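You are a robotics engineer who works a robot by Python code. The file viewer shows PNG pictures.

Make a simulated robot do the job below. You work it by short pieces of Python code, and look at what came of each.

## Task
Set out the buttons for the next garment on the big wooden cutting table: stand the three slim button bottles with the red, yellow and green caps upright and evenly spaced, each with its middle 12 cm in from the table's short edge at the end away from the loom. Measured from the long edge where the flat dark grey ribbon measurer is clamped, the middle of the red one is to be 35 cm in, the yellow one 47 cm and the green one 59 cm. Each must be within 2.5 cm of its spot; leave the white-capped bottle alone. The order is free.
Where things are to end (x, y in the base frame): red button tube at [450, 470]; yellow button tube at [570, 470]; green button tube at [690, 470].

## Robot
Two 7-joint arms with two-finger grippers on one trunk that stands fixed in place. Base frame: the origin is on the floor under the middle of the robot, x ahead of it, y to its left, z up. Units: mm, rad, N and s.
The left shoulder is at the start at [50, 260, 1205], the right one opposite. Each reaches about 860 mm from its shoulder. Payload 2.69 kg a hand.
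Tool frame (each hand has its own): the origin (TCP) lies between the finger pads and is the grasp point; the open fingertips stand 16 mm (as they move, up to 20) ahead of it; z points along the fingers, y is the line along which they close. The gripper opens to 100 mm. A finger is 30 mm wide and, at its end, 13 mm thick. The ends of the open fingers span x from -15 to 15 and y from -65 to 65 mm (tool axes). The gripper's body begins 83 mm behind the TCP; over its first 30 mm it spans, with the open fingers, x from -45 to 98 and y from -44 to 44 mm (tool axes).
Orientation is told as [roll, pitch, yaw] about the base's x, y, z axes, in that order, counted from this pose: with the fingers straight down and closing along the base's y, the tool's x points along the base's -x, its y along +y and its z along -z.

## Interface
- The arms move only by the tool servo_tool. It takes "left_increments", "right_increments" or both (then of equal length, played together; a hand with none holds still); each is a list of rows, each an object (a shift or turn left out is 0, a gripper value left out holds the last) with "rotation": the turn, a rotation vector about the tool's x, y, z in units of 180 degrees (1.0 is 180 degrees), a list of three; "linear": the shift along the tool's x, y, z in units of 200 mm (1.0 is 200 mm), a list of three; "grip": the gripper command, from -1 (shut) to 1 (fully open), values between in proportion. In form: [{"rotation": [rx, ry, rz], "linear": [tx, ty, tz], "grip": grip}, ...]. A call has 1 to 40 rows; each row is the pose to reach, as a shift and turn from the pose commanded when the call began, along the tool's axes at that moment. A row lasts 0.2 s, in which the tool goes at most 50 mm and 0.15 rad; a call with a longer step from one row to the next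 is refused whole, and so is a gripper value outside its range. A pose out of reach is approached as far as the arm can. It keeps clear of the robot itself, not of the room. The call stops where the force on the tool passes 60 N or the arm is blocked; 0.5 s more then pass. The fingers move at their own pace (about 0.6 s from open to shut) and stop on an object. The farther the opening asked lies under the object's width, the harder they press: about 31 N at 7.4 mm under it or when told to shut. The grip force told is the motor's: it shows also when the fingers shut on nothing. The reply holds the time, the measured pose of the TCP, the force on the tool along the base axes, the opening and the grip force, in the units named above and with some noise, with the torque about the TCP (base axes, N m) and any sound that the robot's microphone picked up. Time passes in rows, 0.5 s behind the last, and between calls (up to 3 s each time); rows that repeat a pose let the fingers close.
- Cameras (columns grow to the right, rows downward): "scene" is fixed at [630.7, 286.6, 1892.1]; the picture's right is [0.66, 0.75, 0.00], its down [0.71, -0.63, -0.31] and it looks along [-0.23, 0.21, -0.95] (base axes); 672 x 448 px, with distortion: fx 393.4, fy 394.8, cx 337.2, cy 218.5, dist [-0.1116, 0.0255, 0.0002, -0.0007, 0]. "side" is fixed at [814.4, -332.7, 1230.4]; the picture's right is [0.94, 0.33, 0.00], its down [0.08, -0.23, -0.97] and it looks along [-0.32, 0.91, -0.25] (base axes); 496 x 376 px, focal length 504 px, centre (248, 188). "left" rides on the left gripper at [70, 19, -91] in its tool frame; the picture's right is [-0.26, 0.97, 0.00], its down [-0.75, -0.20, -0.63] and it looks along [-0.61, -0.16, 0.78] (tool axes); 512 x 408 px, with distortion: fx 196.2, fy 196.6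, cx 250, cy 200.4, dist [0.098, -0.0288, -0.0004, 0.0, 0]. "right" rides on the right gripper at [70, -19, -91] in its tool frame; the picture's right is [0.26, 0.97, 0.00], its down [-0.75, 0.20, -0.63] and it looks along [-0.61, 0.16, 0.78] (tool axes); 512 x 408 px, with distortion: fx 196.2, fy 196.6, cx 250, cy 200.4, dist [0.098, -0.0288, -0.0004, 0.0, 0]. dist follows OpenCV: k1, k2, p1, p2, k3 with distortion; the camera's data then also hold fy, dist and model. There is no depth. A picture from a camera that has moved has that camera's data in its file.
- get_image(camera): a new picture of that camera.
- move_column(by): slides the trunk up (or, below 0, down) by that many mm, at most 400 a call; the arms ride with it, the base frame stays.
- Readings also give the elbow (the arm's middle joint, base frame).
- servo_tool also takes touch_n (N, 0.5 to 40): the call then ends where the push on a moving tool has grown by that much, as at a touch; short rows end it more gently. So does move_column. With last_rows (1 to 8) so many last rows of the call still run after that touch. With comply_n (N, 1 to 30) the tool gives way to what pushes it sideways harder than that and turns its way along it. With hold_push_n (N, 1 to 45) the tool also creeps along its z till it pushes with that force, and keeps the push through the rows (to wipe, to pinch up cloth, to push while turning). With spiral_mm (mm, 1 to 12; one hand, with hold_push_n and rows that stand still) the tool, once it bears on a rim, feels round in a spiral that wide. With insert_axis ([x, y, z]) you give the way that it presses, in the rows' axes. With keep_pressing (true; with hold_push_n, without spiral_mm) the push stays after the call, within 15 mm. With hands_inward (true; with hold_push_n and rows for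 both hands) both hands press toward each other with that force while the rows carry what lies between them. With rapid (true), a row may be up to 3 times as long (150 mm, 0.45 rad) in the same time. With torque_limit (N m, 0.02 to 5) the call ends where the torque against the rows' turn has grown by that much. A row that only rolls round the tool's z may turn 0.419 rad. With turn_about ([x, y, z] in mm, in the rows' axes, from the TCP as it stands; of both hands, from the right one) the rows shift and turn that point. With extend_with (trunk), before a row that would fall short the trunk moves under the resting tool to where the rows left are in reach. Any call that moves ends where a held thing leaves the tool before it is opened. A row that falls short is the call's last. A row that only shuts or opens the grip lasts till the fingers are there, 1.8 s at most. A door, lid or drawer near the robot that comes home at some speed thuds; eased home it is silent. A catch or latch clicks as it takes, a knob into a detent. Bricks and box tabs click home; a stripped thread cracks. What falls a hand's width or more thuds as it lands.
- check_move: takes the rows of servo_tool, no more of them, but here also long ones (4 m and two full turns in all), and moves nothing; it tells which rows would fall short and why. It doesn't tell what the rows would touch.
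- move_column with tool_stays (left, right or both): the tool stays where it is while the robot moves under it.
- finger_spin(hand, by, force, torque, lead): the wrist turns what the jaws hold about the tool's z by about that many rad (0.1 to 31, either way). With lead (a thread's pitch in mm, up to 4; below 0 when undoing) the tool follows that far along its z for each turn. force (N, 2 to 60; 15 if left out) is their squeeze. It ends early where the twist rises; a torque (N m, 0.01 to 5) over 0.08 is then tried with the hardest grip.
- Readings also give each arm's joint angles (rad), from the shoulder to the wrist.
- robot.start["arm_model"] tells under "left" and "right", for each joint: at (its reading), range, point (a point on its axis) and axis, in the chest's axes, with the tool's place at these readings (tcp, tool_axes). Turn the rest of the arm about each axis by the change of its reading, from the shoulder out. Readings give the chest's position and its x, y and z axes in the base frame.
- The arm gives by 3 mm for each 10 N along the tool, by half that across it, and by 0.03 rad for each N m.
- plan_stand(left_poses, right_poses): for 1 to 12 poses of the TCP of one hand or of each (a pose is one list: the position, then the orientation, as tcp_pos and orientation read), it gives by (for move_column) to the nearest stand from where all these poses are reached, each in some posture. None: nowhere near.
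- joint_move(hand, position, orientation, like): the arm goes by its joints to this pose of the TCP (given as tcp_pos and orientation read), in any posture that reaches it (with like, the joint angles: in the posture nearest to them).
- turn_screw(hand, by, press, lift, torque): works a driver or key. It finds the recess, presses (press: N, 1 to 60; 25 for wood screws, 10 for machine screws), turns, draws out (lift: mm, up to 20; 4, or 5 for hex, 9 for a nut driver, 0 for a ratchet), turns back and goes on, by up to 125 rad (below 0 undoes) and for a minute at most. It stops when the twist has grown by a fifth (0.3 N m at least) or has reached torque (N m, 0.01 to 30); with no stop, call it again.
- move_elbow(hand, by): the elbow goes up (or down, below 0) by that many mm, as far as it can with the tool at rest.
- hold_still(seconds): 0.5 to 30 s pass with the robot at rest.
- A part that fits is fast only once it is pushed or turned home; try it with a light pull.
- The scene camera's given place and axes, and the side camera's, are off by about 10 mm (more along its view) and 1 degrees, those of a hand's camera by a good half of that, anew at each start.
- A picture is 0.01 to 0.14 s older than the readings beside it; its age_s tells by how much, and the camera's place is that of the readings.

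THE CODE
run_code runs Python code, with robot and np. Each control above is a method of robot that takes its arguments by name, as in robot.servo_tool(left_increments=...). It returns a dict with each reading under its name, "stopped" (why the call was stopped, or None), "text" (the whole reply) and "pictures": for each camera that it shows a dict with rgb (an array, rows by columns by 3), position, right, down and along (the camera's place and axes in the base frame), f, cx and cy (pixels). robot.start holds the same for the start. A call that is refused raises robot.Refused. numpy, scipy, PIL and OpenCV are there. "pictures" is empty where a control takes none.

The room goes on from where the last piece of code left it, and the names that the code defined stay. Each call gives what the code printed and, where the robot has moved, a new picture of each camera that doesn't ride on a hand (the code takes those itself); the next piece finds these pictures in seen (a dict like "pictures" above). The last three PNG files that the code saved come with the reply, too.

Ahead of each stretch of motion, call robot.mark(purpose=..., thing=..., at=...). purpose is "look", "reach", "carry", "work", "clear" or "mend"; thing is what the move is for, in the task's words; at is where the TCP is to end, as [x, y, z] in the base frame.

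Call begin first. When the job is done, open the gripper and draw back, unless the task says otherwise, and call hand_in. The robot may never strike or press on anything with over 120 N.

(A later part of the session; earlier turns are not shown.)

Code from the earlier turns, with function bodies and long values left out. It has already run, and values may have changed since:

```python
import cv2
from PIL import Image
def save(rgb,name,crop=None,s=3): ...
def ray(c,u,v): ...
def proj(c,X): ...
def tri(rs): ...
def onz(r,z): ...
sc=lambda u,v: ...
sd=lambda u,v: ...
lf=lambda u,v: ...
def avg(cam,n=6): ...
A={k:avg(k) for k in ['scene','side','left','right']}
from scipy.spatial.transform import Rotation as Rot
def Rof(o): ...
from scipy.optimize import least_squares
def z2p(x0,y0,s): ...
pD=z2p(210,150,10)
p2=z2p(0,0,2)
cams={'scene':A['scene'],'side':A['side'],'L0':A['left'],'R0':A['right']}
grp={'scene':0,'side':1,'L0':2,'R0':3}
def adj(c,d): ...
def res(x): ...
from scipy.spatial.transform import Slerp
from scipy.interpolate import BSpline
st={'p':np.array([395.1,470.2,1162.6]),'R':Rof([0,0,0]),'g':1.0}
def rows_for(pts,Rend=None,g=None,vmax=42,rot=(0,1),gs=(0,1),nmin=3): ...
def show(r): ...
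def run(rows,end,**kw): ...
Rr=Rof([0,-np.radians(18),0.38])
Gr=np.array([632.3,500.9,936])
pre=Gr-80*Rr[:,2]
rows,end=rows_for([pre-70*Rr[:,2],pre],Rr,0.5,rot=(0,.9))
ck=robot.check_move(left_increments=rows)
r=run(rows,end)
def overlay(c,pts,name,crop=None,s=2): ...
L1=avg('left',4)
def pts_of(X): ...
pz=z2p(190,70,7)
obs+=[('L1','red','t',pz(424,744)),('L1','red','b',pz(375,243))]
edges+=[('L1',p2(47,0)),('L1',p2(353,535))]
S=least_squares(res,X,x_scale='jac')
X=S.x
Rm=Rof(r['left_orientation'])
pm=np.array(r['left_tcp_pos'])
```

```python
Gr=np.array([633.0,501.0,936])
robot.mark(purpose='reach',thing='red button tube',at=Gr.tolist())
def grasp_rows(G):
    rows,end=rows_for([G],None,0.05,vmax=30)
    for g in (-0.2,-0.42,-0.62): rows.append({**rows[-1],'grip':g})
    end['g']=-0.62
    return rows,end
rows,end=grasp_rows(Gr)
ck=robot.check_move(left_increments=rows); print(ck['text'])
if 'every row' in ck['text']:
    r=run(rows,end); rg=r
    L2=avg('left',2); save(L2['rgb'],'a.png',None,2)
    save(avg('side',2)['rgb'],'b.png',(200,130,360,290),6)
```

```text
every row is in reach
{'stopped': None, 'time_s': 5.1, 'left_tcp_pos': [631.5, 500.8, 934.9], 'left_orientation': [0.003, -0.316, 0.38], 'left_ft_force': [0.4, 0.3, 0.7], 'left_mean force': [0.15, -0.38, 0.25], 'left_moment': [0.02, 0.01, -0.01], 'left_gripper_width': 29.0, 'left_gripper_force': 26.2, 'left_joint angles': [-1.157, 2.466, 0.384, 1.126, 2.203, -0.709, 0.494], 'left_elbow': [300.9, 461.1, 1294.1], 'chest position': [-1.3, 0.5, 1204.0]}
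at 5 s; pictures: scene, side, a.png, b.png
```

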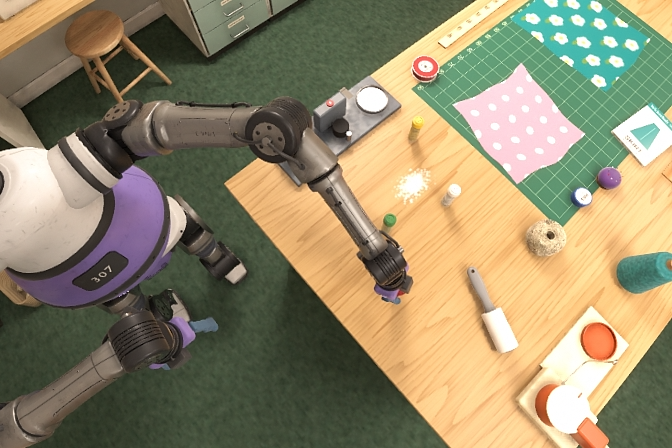

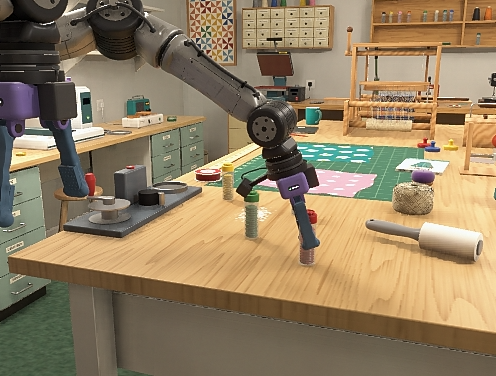

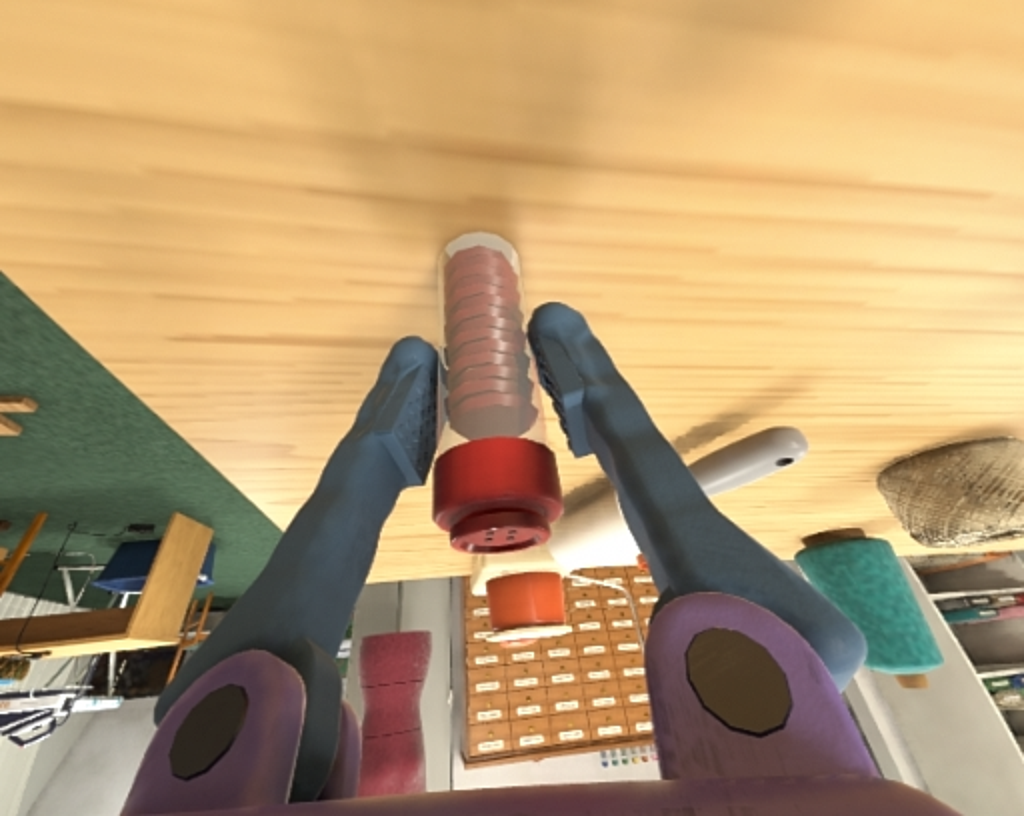

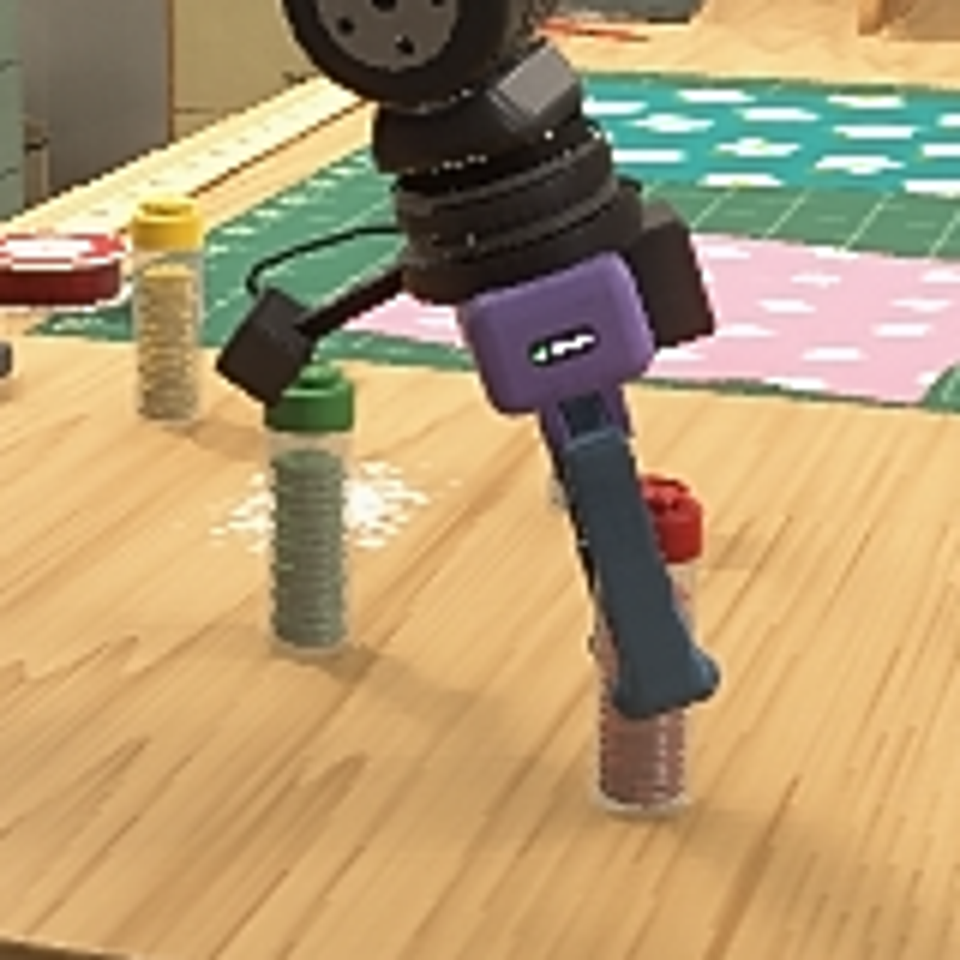

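```python
Tr=np.array([449.5,469.5,935.5]); up=np.array([0,0,1.])
rows,end=rows_for([Gr+55*up+[-8,-3,0],Tr+55*up,Tr+6*up],None,None,vmax=38)
ck=robot.check_move(left_increments=rows); print(ck['text'])
if 'every row' in ck['text']:
    robot.mark(purpose='carry',thing='red button tube',at=Tr.tolist())
    r=run(rows,end)
    L3=avg('left',2); save(L3['rgb'],'a.png',None,2)
    save(avg('side',2)['rgb'],'b.png',(120,130,280,290),6)
```

```text
every row is in reach
{'stopped': None, 'time_s': 7.6, 'left_tcp_pos': [449.3, 468.2, 939.5], 'left_orientation': [-0.002, -0.312, 0.384], 'left_ft_force': [-0.1, -0.5, -0.5], 'left_moment': [0.02, 0.01, 0.01], 'left_gripper_width': 28.6, 'left_gripper_force': 26.5, 'left_joint angles': [-0.586, 2.276, -0.065, 1.963, 1.562, -0.531, 1.133], 'left_elbow': [184.8, 513.0, 1371.3], 'chest position': [-0.8, 0.3, 1204.9]}
at 8 s; pictures: scene, side, a.png, b.png
```

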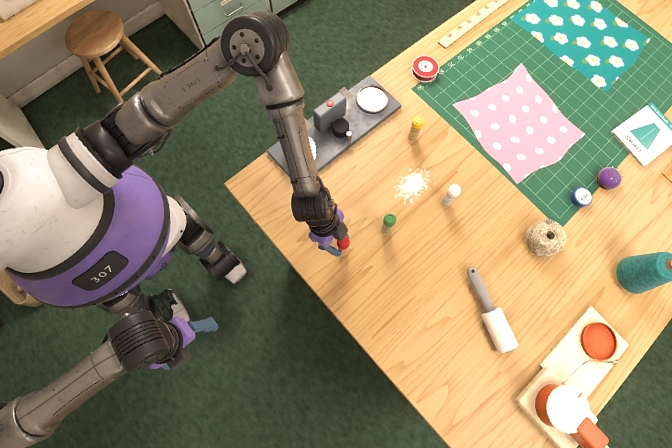

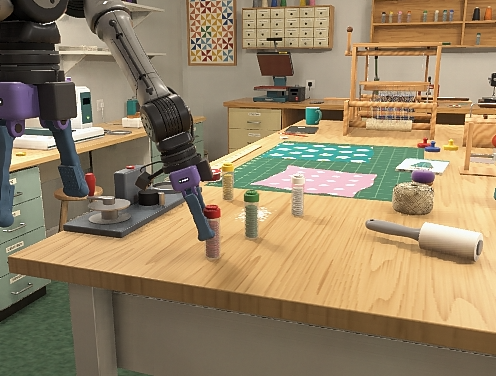

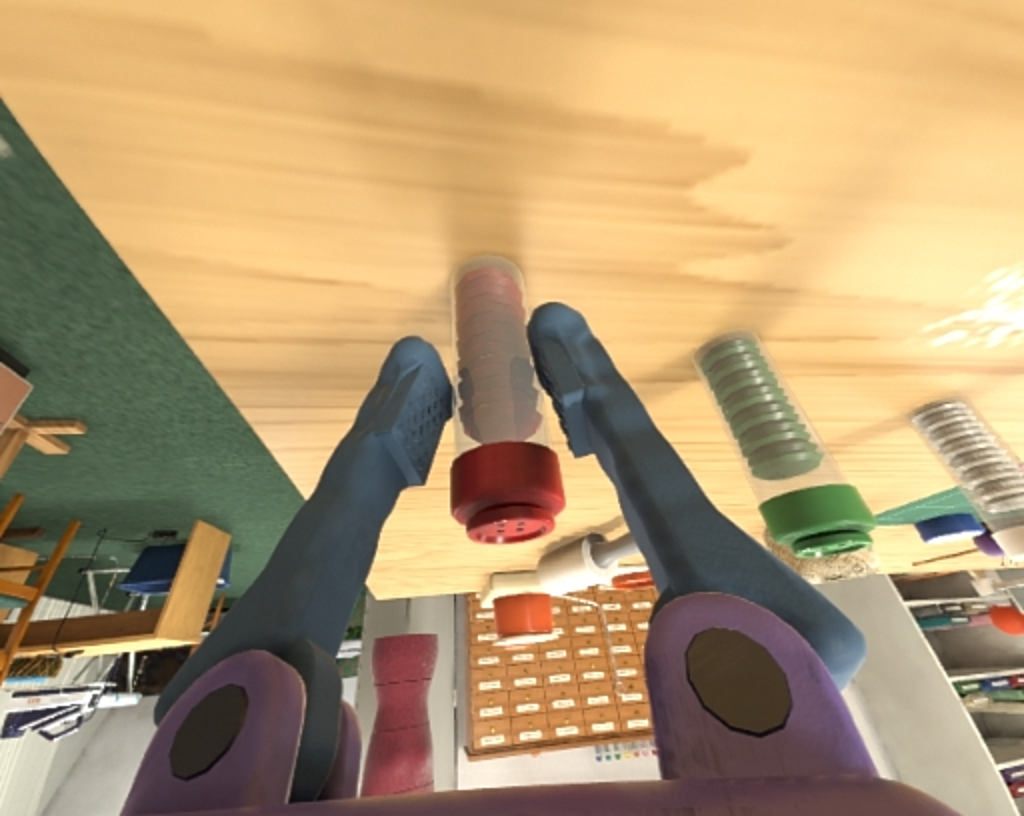

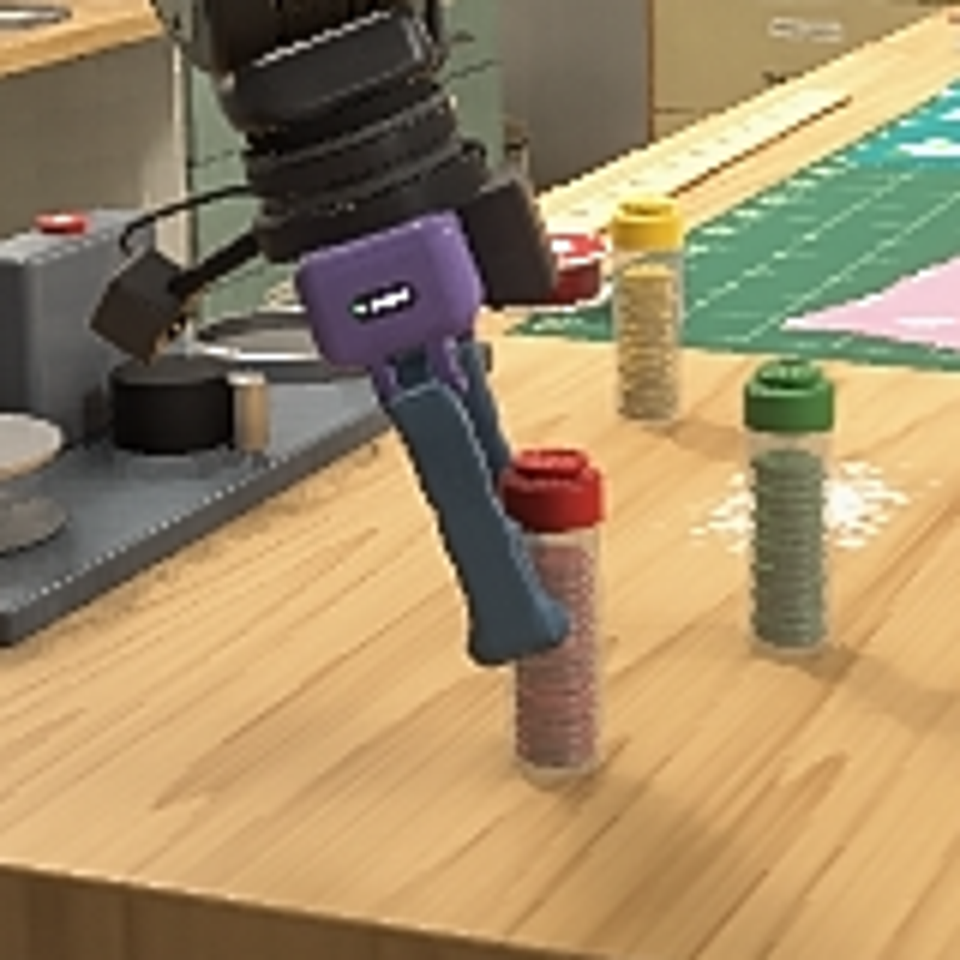

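```python
CS=adj(A['scene'],X[0:6]); CD=adj(A['side'],X[6:12]); cl=lambda L:adj(L,X[12:18])
pd=z2p(120,130,6)
top=tri([ray(CD,*pd(550,460)),ray(cl(L3),*p2(511,527))]); foot=tri([ray(CD,*pd(558,766)),ray(cl(L3),*p2(487,282))])
print(top,foot)
pd2=z2p(200,130,6)
print(tri([ray(CD,*pD(982,610)),ray(cl(L2),*p2(500,535))]),tri([ray(CD,*pd2(641,800)),ray(cl(L2),*p2(479,264))]))
def circles(c,xy,zt,name,crop=None,s=3):
    im=Image.fromarray(c['rgb']); crop=crop or (0,0,im.width,im.height); im=im.crop(crop)
    im=np.array(im.resize((im.width*s,im.height*s),Image.BICUBIC))
    for q in np.reshape(xy,(-1,2)):
      for dz,rad in ((0,14),(79,15.3),(92,15.3),(97.5,10)):
        pp=[(proj(c,[q[0]+rad*np.cos(a),q[1]+rad*np.sin(a),zt+dz])-crop[:2]+.5)*s-.5 for a in np.linspace(0,6.283,30)]
        cv2.polylines(im,[np.round(pp).astype(np.int32)],True,(0,0,255),1)
    Image.fromarray(im).save(name)
circles(cl(L2),X[26:28],X[24],'a.png',(160,90,340,300),5)
circles(cl(L3),[top[0][:2],X[28:30]],top[0][2]-97.1,'b.png',(160,90,460,300),4)
save(seen['scene']['rgb'],'c.png',(290,190,410,280),8)
```

```text
(array([460.8, 474. , 973.7]), [0.2, 0.2]) (array([461.8, 473.5, 875.2]), [0.3, 0.3])
(array([632.7, 501.1, 974.6]), [0.1, 0.1]) (array([632.9, 501.4, 876.2]), [0.1, 0.1])
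at 8 s; pictures: a.png, b.png, c.png
```

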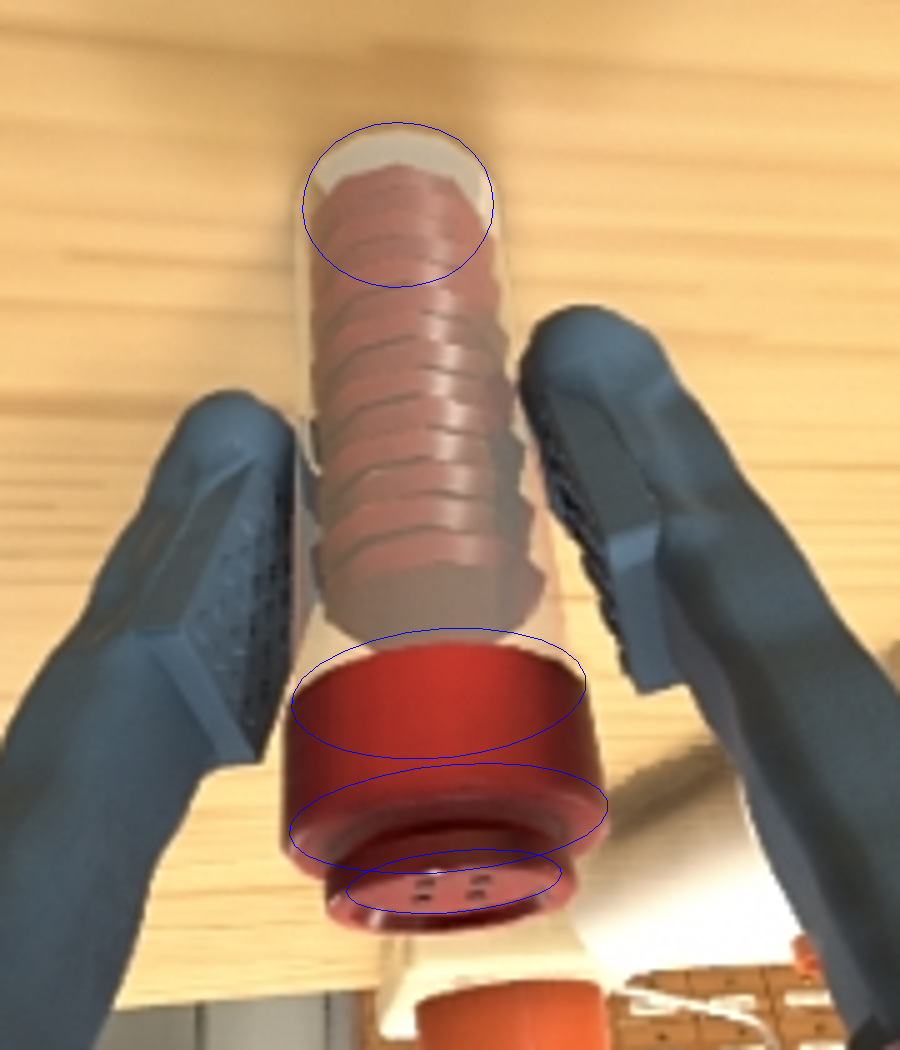

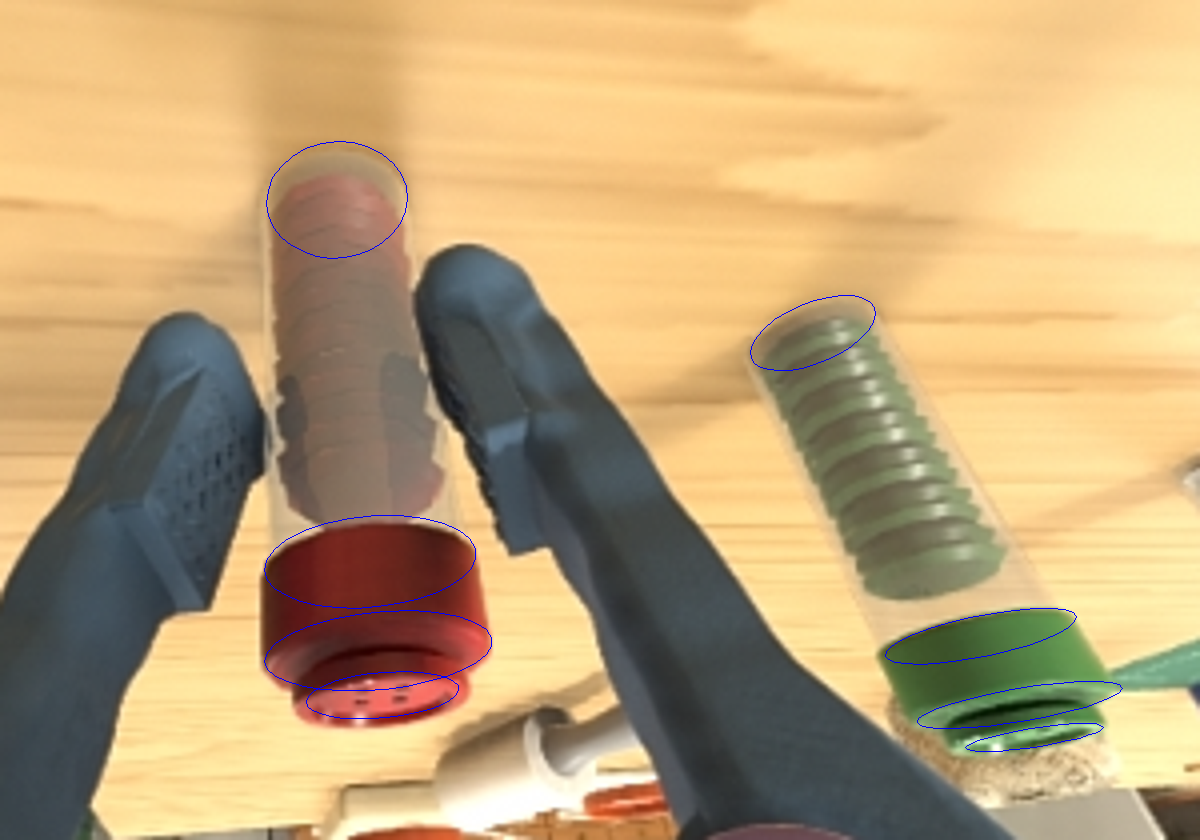

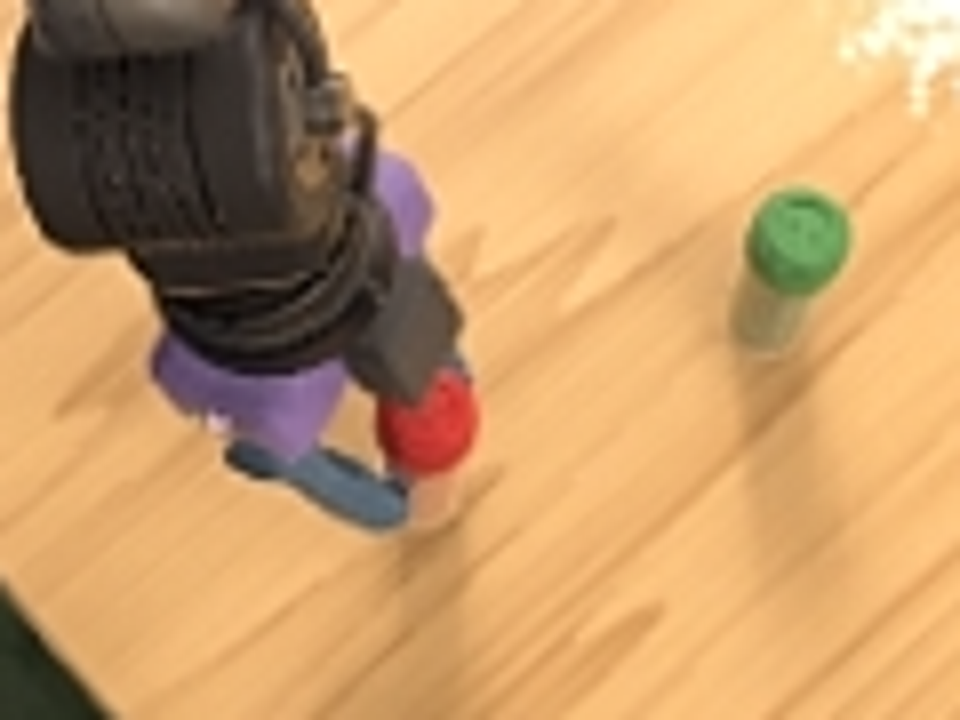

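```python
L4=avg('left',6); D4=avg('side',6)
print(r['text'])
print(L3['position'],L4['position'])
im=np.hstack([x['rgb'][110:290,180:320] for x in (L2,L3,L4)]); save(im,'a.png',None,4)
circles(adj(D4,X[6:12]),[[461,474],X[28:30]],X[24],'b.png',(180,180,280,270),11)
```

```text
time_s: 7.6
left_tcp_pos: [449.3, 468.2, 939.5]
left_orientation: [-0.002, -0.312, 0.384]
left_ft_force: [-0.1, -0.5, -0.5]
left_moment: [0.02, 0.01, 0.01]
left_gripper_width: 28.6
left_gripper_force: 26.5
left_joint angles: [-0.586, 2.276, -0.065, 1.963, 1.562, -0.531, 1.133]
left_elbow: [184.8, 513.0, 1371.3]
right_tcp_pos: [437.0, 82.1, 1093.6]
right_orientation: [-0.001, 0.0, -0.002]
right_ft_force: [-0.4, 0.1, 0.0]
right_moment: [0.03, 0.03, 0.01]
right_gripper_width: 99.9
right_gripper_force: 0.1
right_joint angles: [1.637, -0.047, -1.363, 1.386, -1.543, 1.784, -1.698]
right_elbow: [379.7, -226.2, 1229.6]
left joints allow a turn about the tool's z of: [4.014, -1.92]
trunk travel left (down, up): [-263.0, 60.0]
chest position: [-0.8, 0.3, 1204.9]
chest axes: [[1.0, 0.0, 0.0002], [0.0, 1.0, -0.0001], [-0.0002, 0.0001, 1.0]]
[ 357.6  450.4 1005.5] [ 357.6  450.4 1005.5]
at 8 s; pictures: a.png, b.png
```

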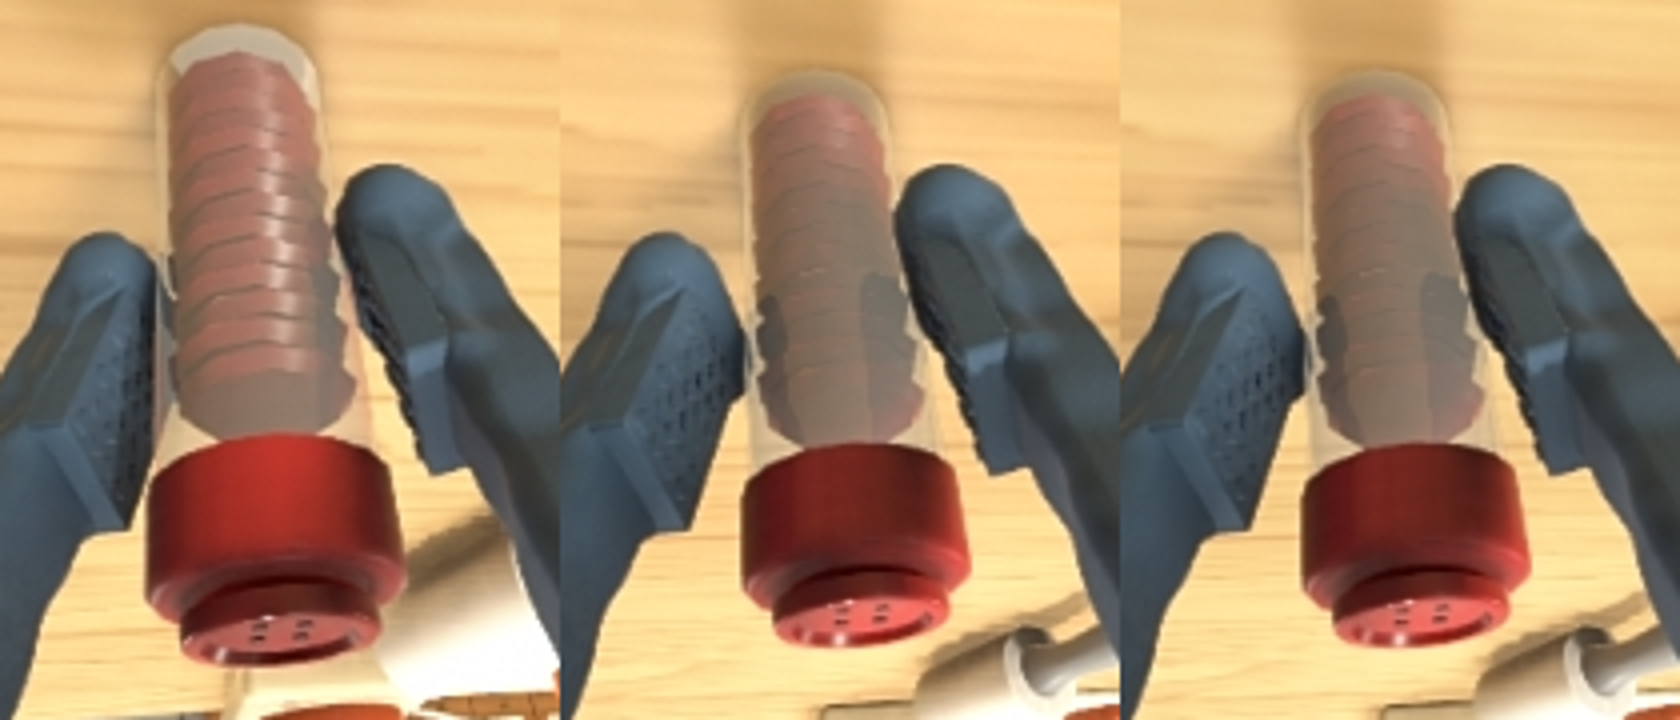

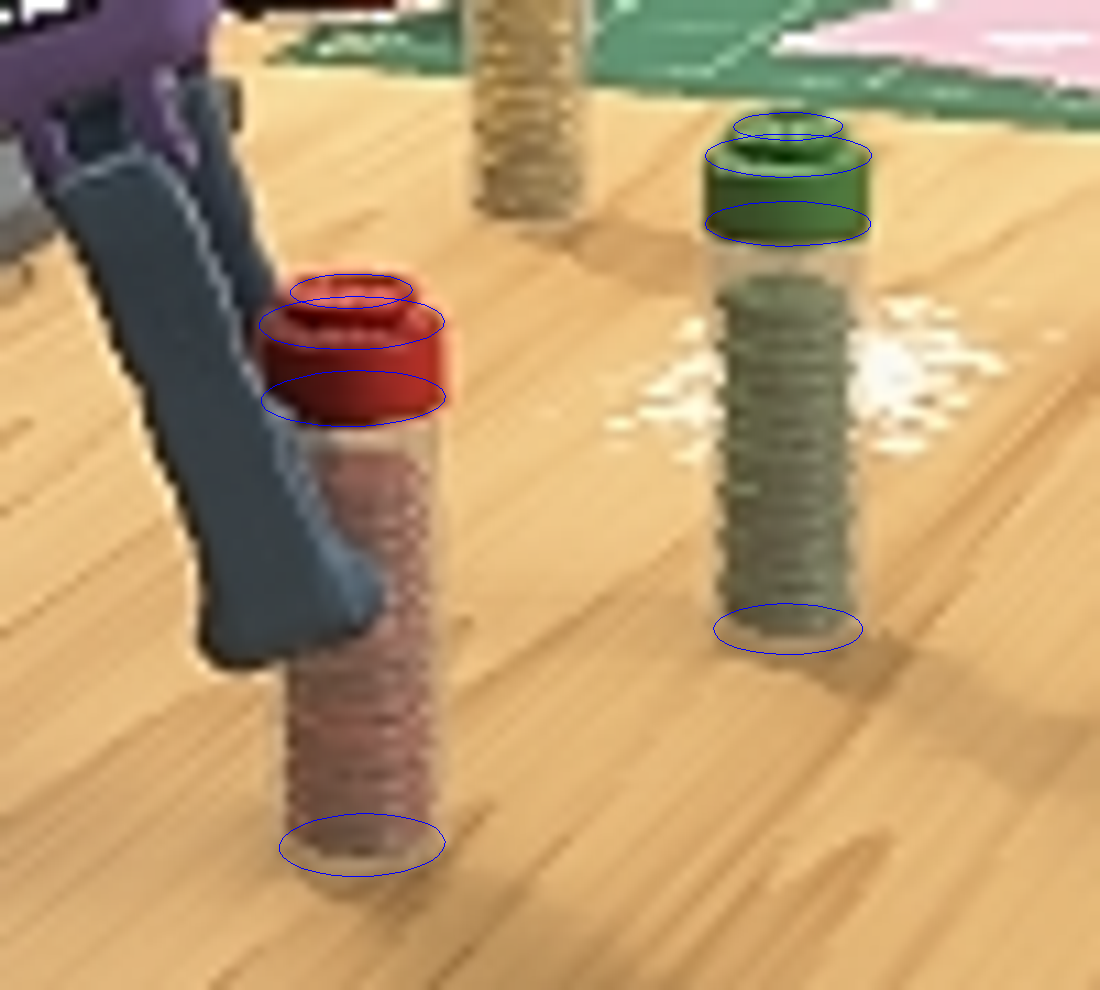

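```python
cams['L3']=L3; grp['L3']=2
obs+=[('L3','green','t',p2(834,546))]
S=least_squares(res,X,x_scale='jac'); X=S.x; print(X[24:].round(1))
CS=adj(A['scene'],X[0:6]); CD=adj(A['side'],X[6:12])
def hd(yaw): return np.array([np.cos(yaw),np.sin(yaw),0])
def row(p,R,g): return {'linear':(st['R'].T@(np.array(p)-st['p'])/200).tolist(),'rotation':(Rot.from_matrix(st['R'].T@R).as_rotvec()/np.pi).tolist(),'grip':g}
for t in (20,22,24,27):
    Rg=Rof([0,-np.radians(t),.5]); Rgt=Rof([0,-np.radians(t),.35])
    Gg=np.array([*X[28:30],960])-5*hd(.5); Tg=np.array([690,470,960.])-5*hd(.35)
    print(t,robot.check_move(left_increments=[row(st['p']+90*up,Rr,0),row(Gg-60*Rg[:,2],Rg,0),row(Gg,Rg,0),row(Gg+25*up,Rg,0),row(Tg+25*up,Rgt,0),row(Tg-3*up,Rgt,0)])['text'])
# finger geometry in the tool frame
Rm=Rof(r['left_orientation']); pm=np.array(r['left_tcp_pos'])
pts=[pm+Rm@np.array([x,y,z]) for x in (-15,0,15) for y in (-14,14) for z in (14,)]
overlay(cl(L4),pts,'a.png',(160,110,340,290),6)
```

```text
[875.6  97.2 633.4 501.8 494.6 599.4 343.  850.9 547.  779.9]
20 left hand would fall short: row 5, 6 (row 5: joint 1, 2 at its end (1 is at the shoulder); short by 9.0 mm and 0.0 rad; another posture of the arm reaches the last pose; with extend_with the robot looks for a place from which the rows are in reach)
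22 left hand would fall short: row 6 (row 6: joint 1, 2 at its end (1 is at the shoulder); short by 28.0 mm and 0.0 rad; another posture of the arm reaches the last pose; with extend_with the robot looks for a place from which the rows are in reach)
24 left hand would fall short: row 6 (row 6: joint 1, 2 at its end (1 is at the shoulder); short by 18.0 mm and 0.0 rad; another posture of the arm reaches the last pose; with extend_with the robot looks for a place from which the rows are in reach)
27 left hand would fall short: row 6 (row 6: joint 1, 2 at its end (1 is at the shoulder); short by 4.0 mm and 0.0 rad; another posture of the arm reaches the last pose; with extend_with the robot looks for a place from which the rows are in reach)
at 8 s; pictures: scene, side, a.png
```

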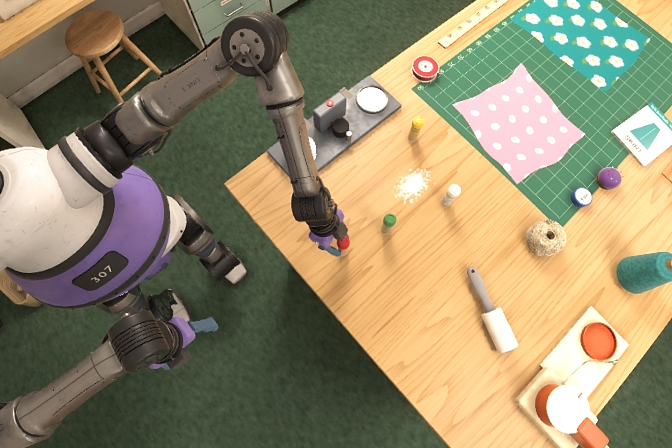

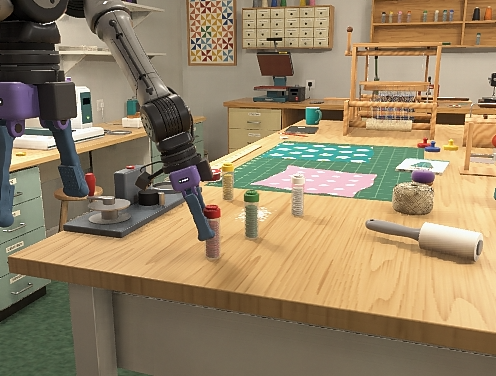

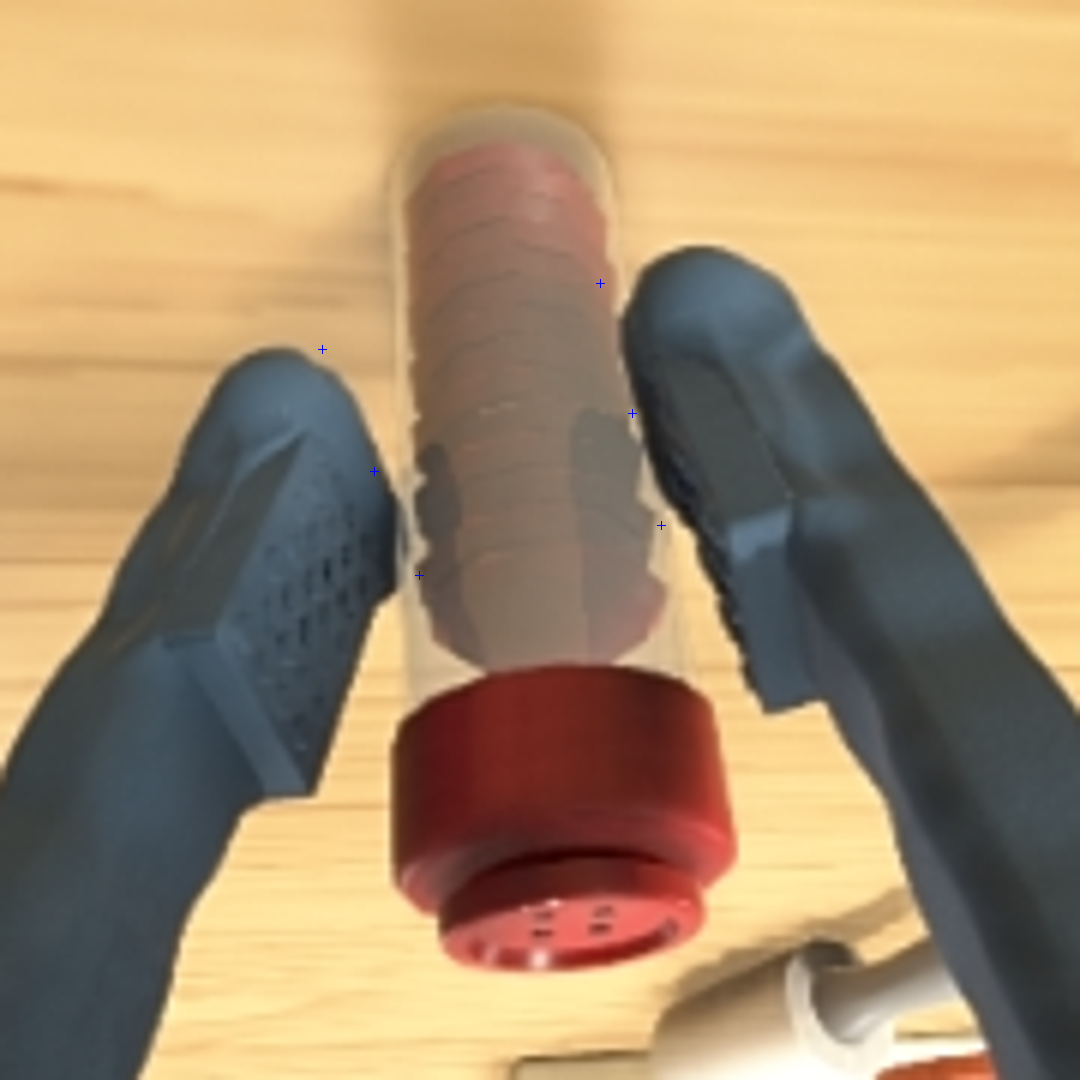

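```python
def lin(a,b,Ra,Rb,n):
    sl=Slerp([0,1],Rot.from_matrix([Ra,Rb]))
    return [row(a+(b-a)*u,sl(u).as_matrix(),0) for u in np.linspace(0,1,n+1)[1:]]
for t in (28,31,34):
  for yw in (.2,.35,.5):
    Rg=Rof([0,-np.radians(t),.5]); Rgt=Rof([0,-np.radians(t),yw])
    Gg=np.array([*X[28:30],955])-6*hd(.5); Tg=np.array([690,470,955.])-6*hd(yw)
    a=st['p']+90*up
    rows=lin(st['p'],a,Rr,Rr,3)+lin(a,Gg-60*Rg[:,2],Rr,Rg,4)+lin(Gg-60*Rg[:,2],Gg,Rg,Rg,2)+lin(Gg,Gg+30*up,Rg,Rg,1)+lin(Gg+30*up,Tg+30*up,Rg,Rgt,8)+lin(Tg+30*up,Tg-3*up,Rgt,Rgt,2)+lin(Tg,Tg+20*hd(.3),Rgt,Rgt,4)
    print(t,yw,robot.check_move(left_increments=rows)['text'][:140])
```

```text
28 0.2 left hand would fall short: row 21, 22, 23, 24 (row 21: joint 1, 2 at its end (1 is at the shoulder); short by 6.0 mm and 0.0 rad; another p
28 0.35 left hand would fall short: row 20, 21, 22, 23, 24 (row 20: joint 1, 2 at its end (1 is at the shoulder); short by 8.0 mm and 0.0 rad; anoth
28 0.5 left hand would fall short: row 19, 20, 21, 22, 23, 24 (row 19: joint 1, 2 at its end (1 is at the shoulder); short by 5.0 mm and 0.0 rad; a
31 0.2 every row is in reach
31 0.35 every row is in reach
31 0.5 every row is in reach
34 0.2 every row is in reach
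34 0.35 every row is in reach
34 0.5 every row is in reach
at 8 s; pictures: scene, side
```

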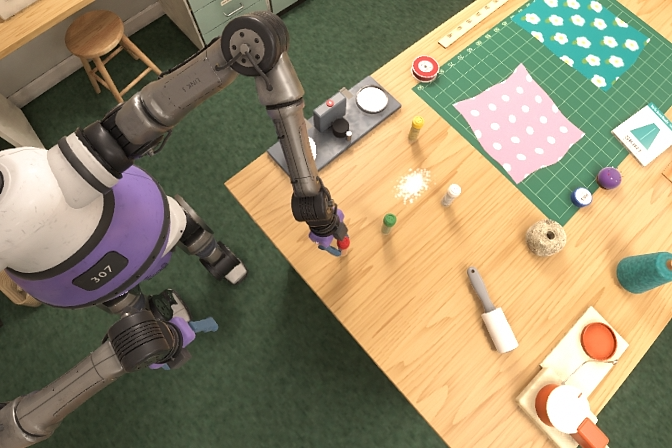

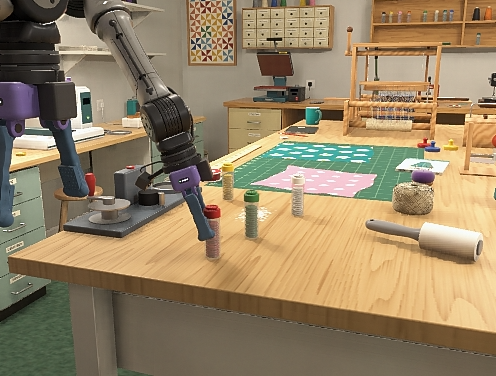

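```python
B={'red':np.array([461,474.]),'green':X[28:30].copy(),'yellow':X[30:32].copy(),'white':X[32:34].copy()}
def clearance(rows,skip=()):
    out={}
    prev={'linear':[0,0,0],'rotation':[0,0,0],'grip':rows[0]['grip']}
    for rw in rows:
      for u in (.33,.66,1):
        f=lambda k:np.array(prev[k])*(1-u)+np.array(rw[k])*u
        p=st['p']+st['R']@(f('linear')*200); R=st['R']@Rot.from_rotvec(f('rotation')*np.pi).as_matrix(); w=(f('grip')+1)*25
        pts=[[x,s*(w+t),z] for x in(-15,0,15) for s in(-1,1) for t in(0,15) for z in(20,0,-20,-50)]+[[x,y,z] for x in np.linspace(-45,98,8) for y in(-44,-22,0,22,44) for z in(-83,-113)]
        W=p+np.array(pts)@R.T
        for n,q in B.items():
            if n in skip: continue
            d=np.hypot(np.maximum(np.linalg.norm(W[:,:2]-q,axis=1)-15.5,0),np.maximum(W[:,2]-975,0)).min()
            out[n]=round(min(out.get(n,1e9),float(d)),1)
      prev=rw
    return out
Rg=Rof([0,-np.radians(32),.5]); Rgt=Rof([0,-np.radians(32),.4])
Gg=np.array([*B['green'],958])-4*hd(.5); preg=Gg-60*Rg[:,2]
robot.mark(purpose='clear',thing='red button tube',at=(st['p']-80*Rr[:,2]).tolist())
pe=st['p']-1.0*up
r=run([row(pe,Rr,-0.5),row(pe,Rr,-0.3),row(pe,Rr,0.1)],{'p':pe,'g':0.1})
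L5=avg('left',2); D5=avg('side',3)
save(np.hstack([x['rgb'][190:270,180:250] for x in (D4,D5)]),'b.png',None,10)
save(np.hstack([x['rgb'][110:290,170:330] for x in (L4,L5)]),'a.png',None,4)
rows,end=rows_for([st['p']-95*Rr[:,2],preg-35*Rg[:,2],preg],Rg,0.45,rot=(.25,.95),gs=(0,.25))
print(clearance(rows),robot.check_move(left_increments=rows)['text'])
```

```text
{'stopped': None, 'time_s': 8.8, 'left_tcp_pos': [449.0, 469.3, 939.0], 'left_orientation': [-0.002, -0.312, 0.384], 'left_ft_force': [-0.1, -0.6, 0.4], 'left_mean force': [0.33, 0.23, -0.32], 'left_moment': [0.01, -0.01, 0.0], 'left_gripper_width': 54.5, 'left_gripper_force': 0.1, 'left_joint angles': [-0.588, 2.274, -0.066, 1.962, 1.557, -0.529, 1.138], 'left_elbow': [183.5, 514.0, 1369.7], 'chest position': [-0.6, 0.2, 1204.8]}
{'red': 13.3, 'green': 33.3, 'yellow': 227.6, 'white': 153.2} every row is in reach
at 9 s; pictures: scene, side, b.png, a.png
```

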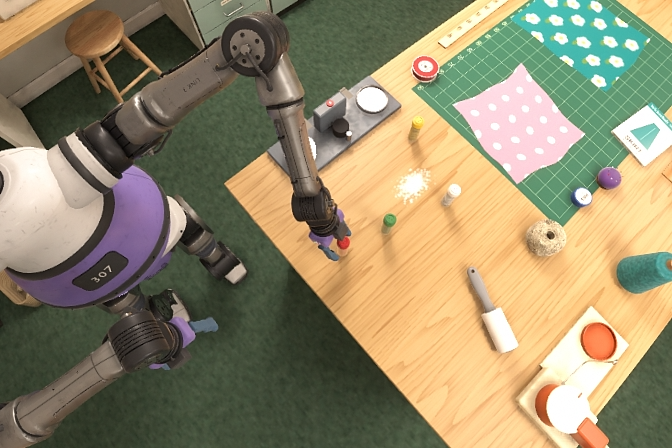

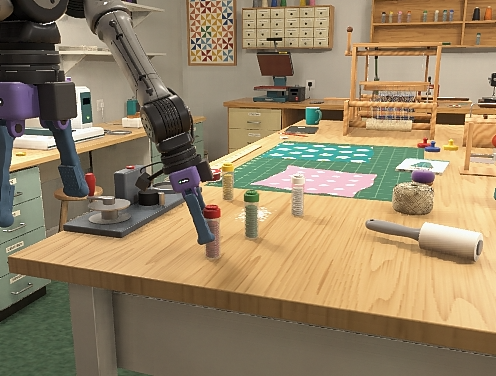

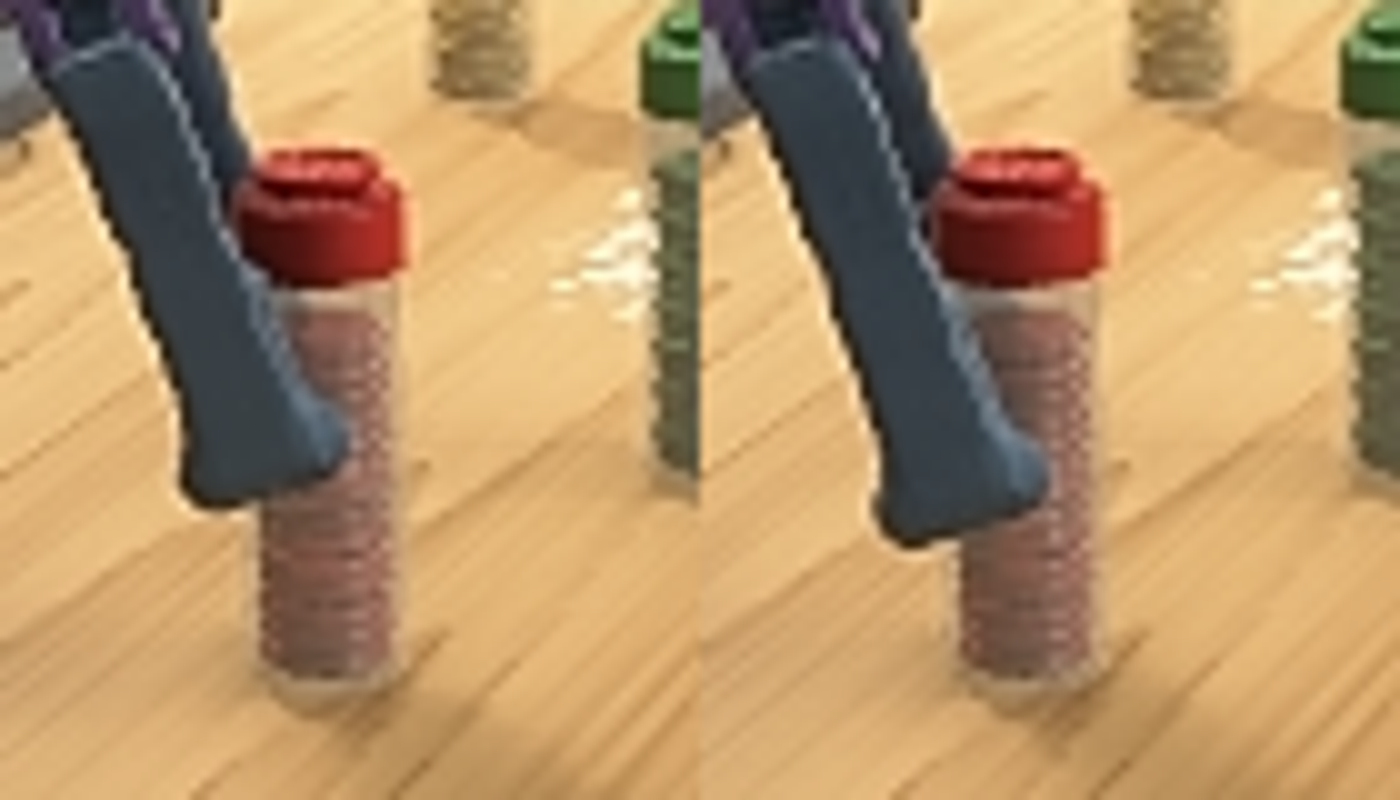

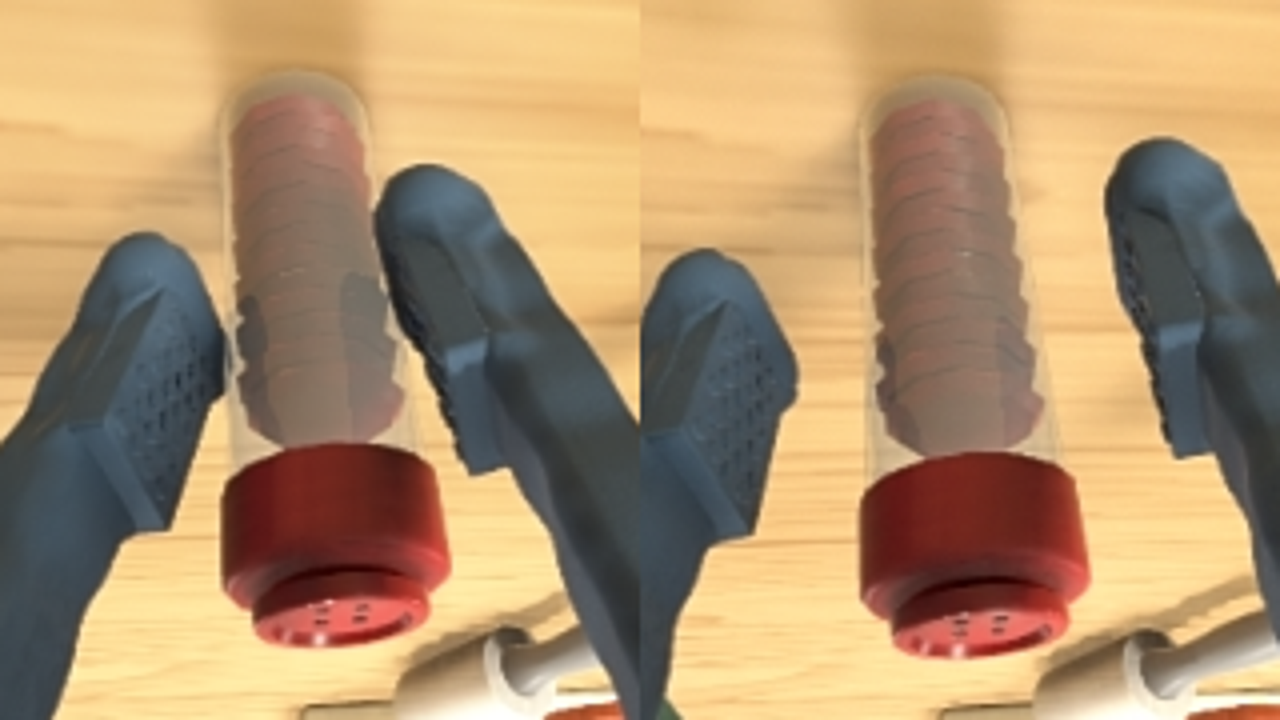

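```python
robot.mark(purpose='reach',thing='green button tube',at=Gg.tolist())
r=run(rows,end)
L6=avg('left',4)
circles(cl(L6),[B['green']],X[24],'a.png',(150,60,370,280),5)
```

```text
{'stopped': None, 'time_s': 10.8, 'left_tcp_pos': [463.1, 580.7, 1007.6], 'left_orientation': [-0.001, -0.556, 0.502], 'left_ft_force': [-0.2, 0.5, -0.2], 'left_moment': [0.02, 0.04, -0.02], 'left_gripper_width': 72.4, 'left_gripper_force': 0.0, 'left_joint angles': [-0.264, 2.194, -0.333, 1.873, 1.436, -0.48, 1.121], 'left_elbow': [117.4, 531.3, 1382.9], 'chest position': [-0.2, 0.2, 1205.2]}
at 11 s; pictures: scene, side, a.png
```

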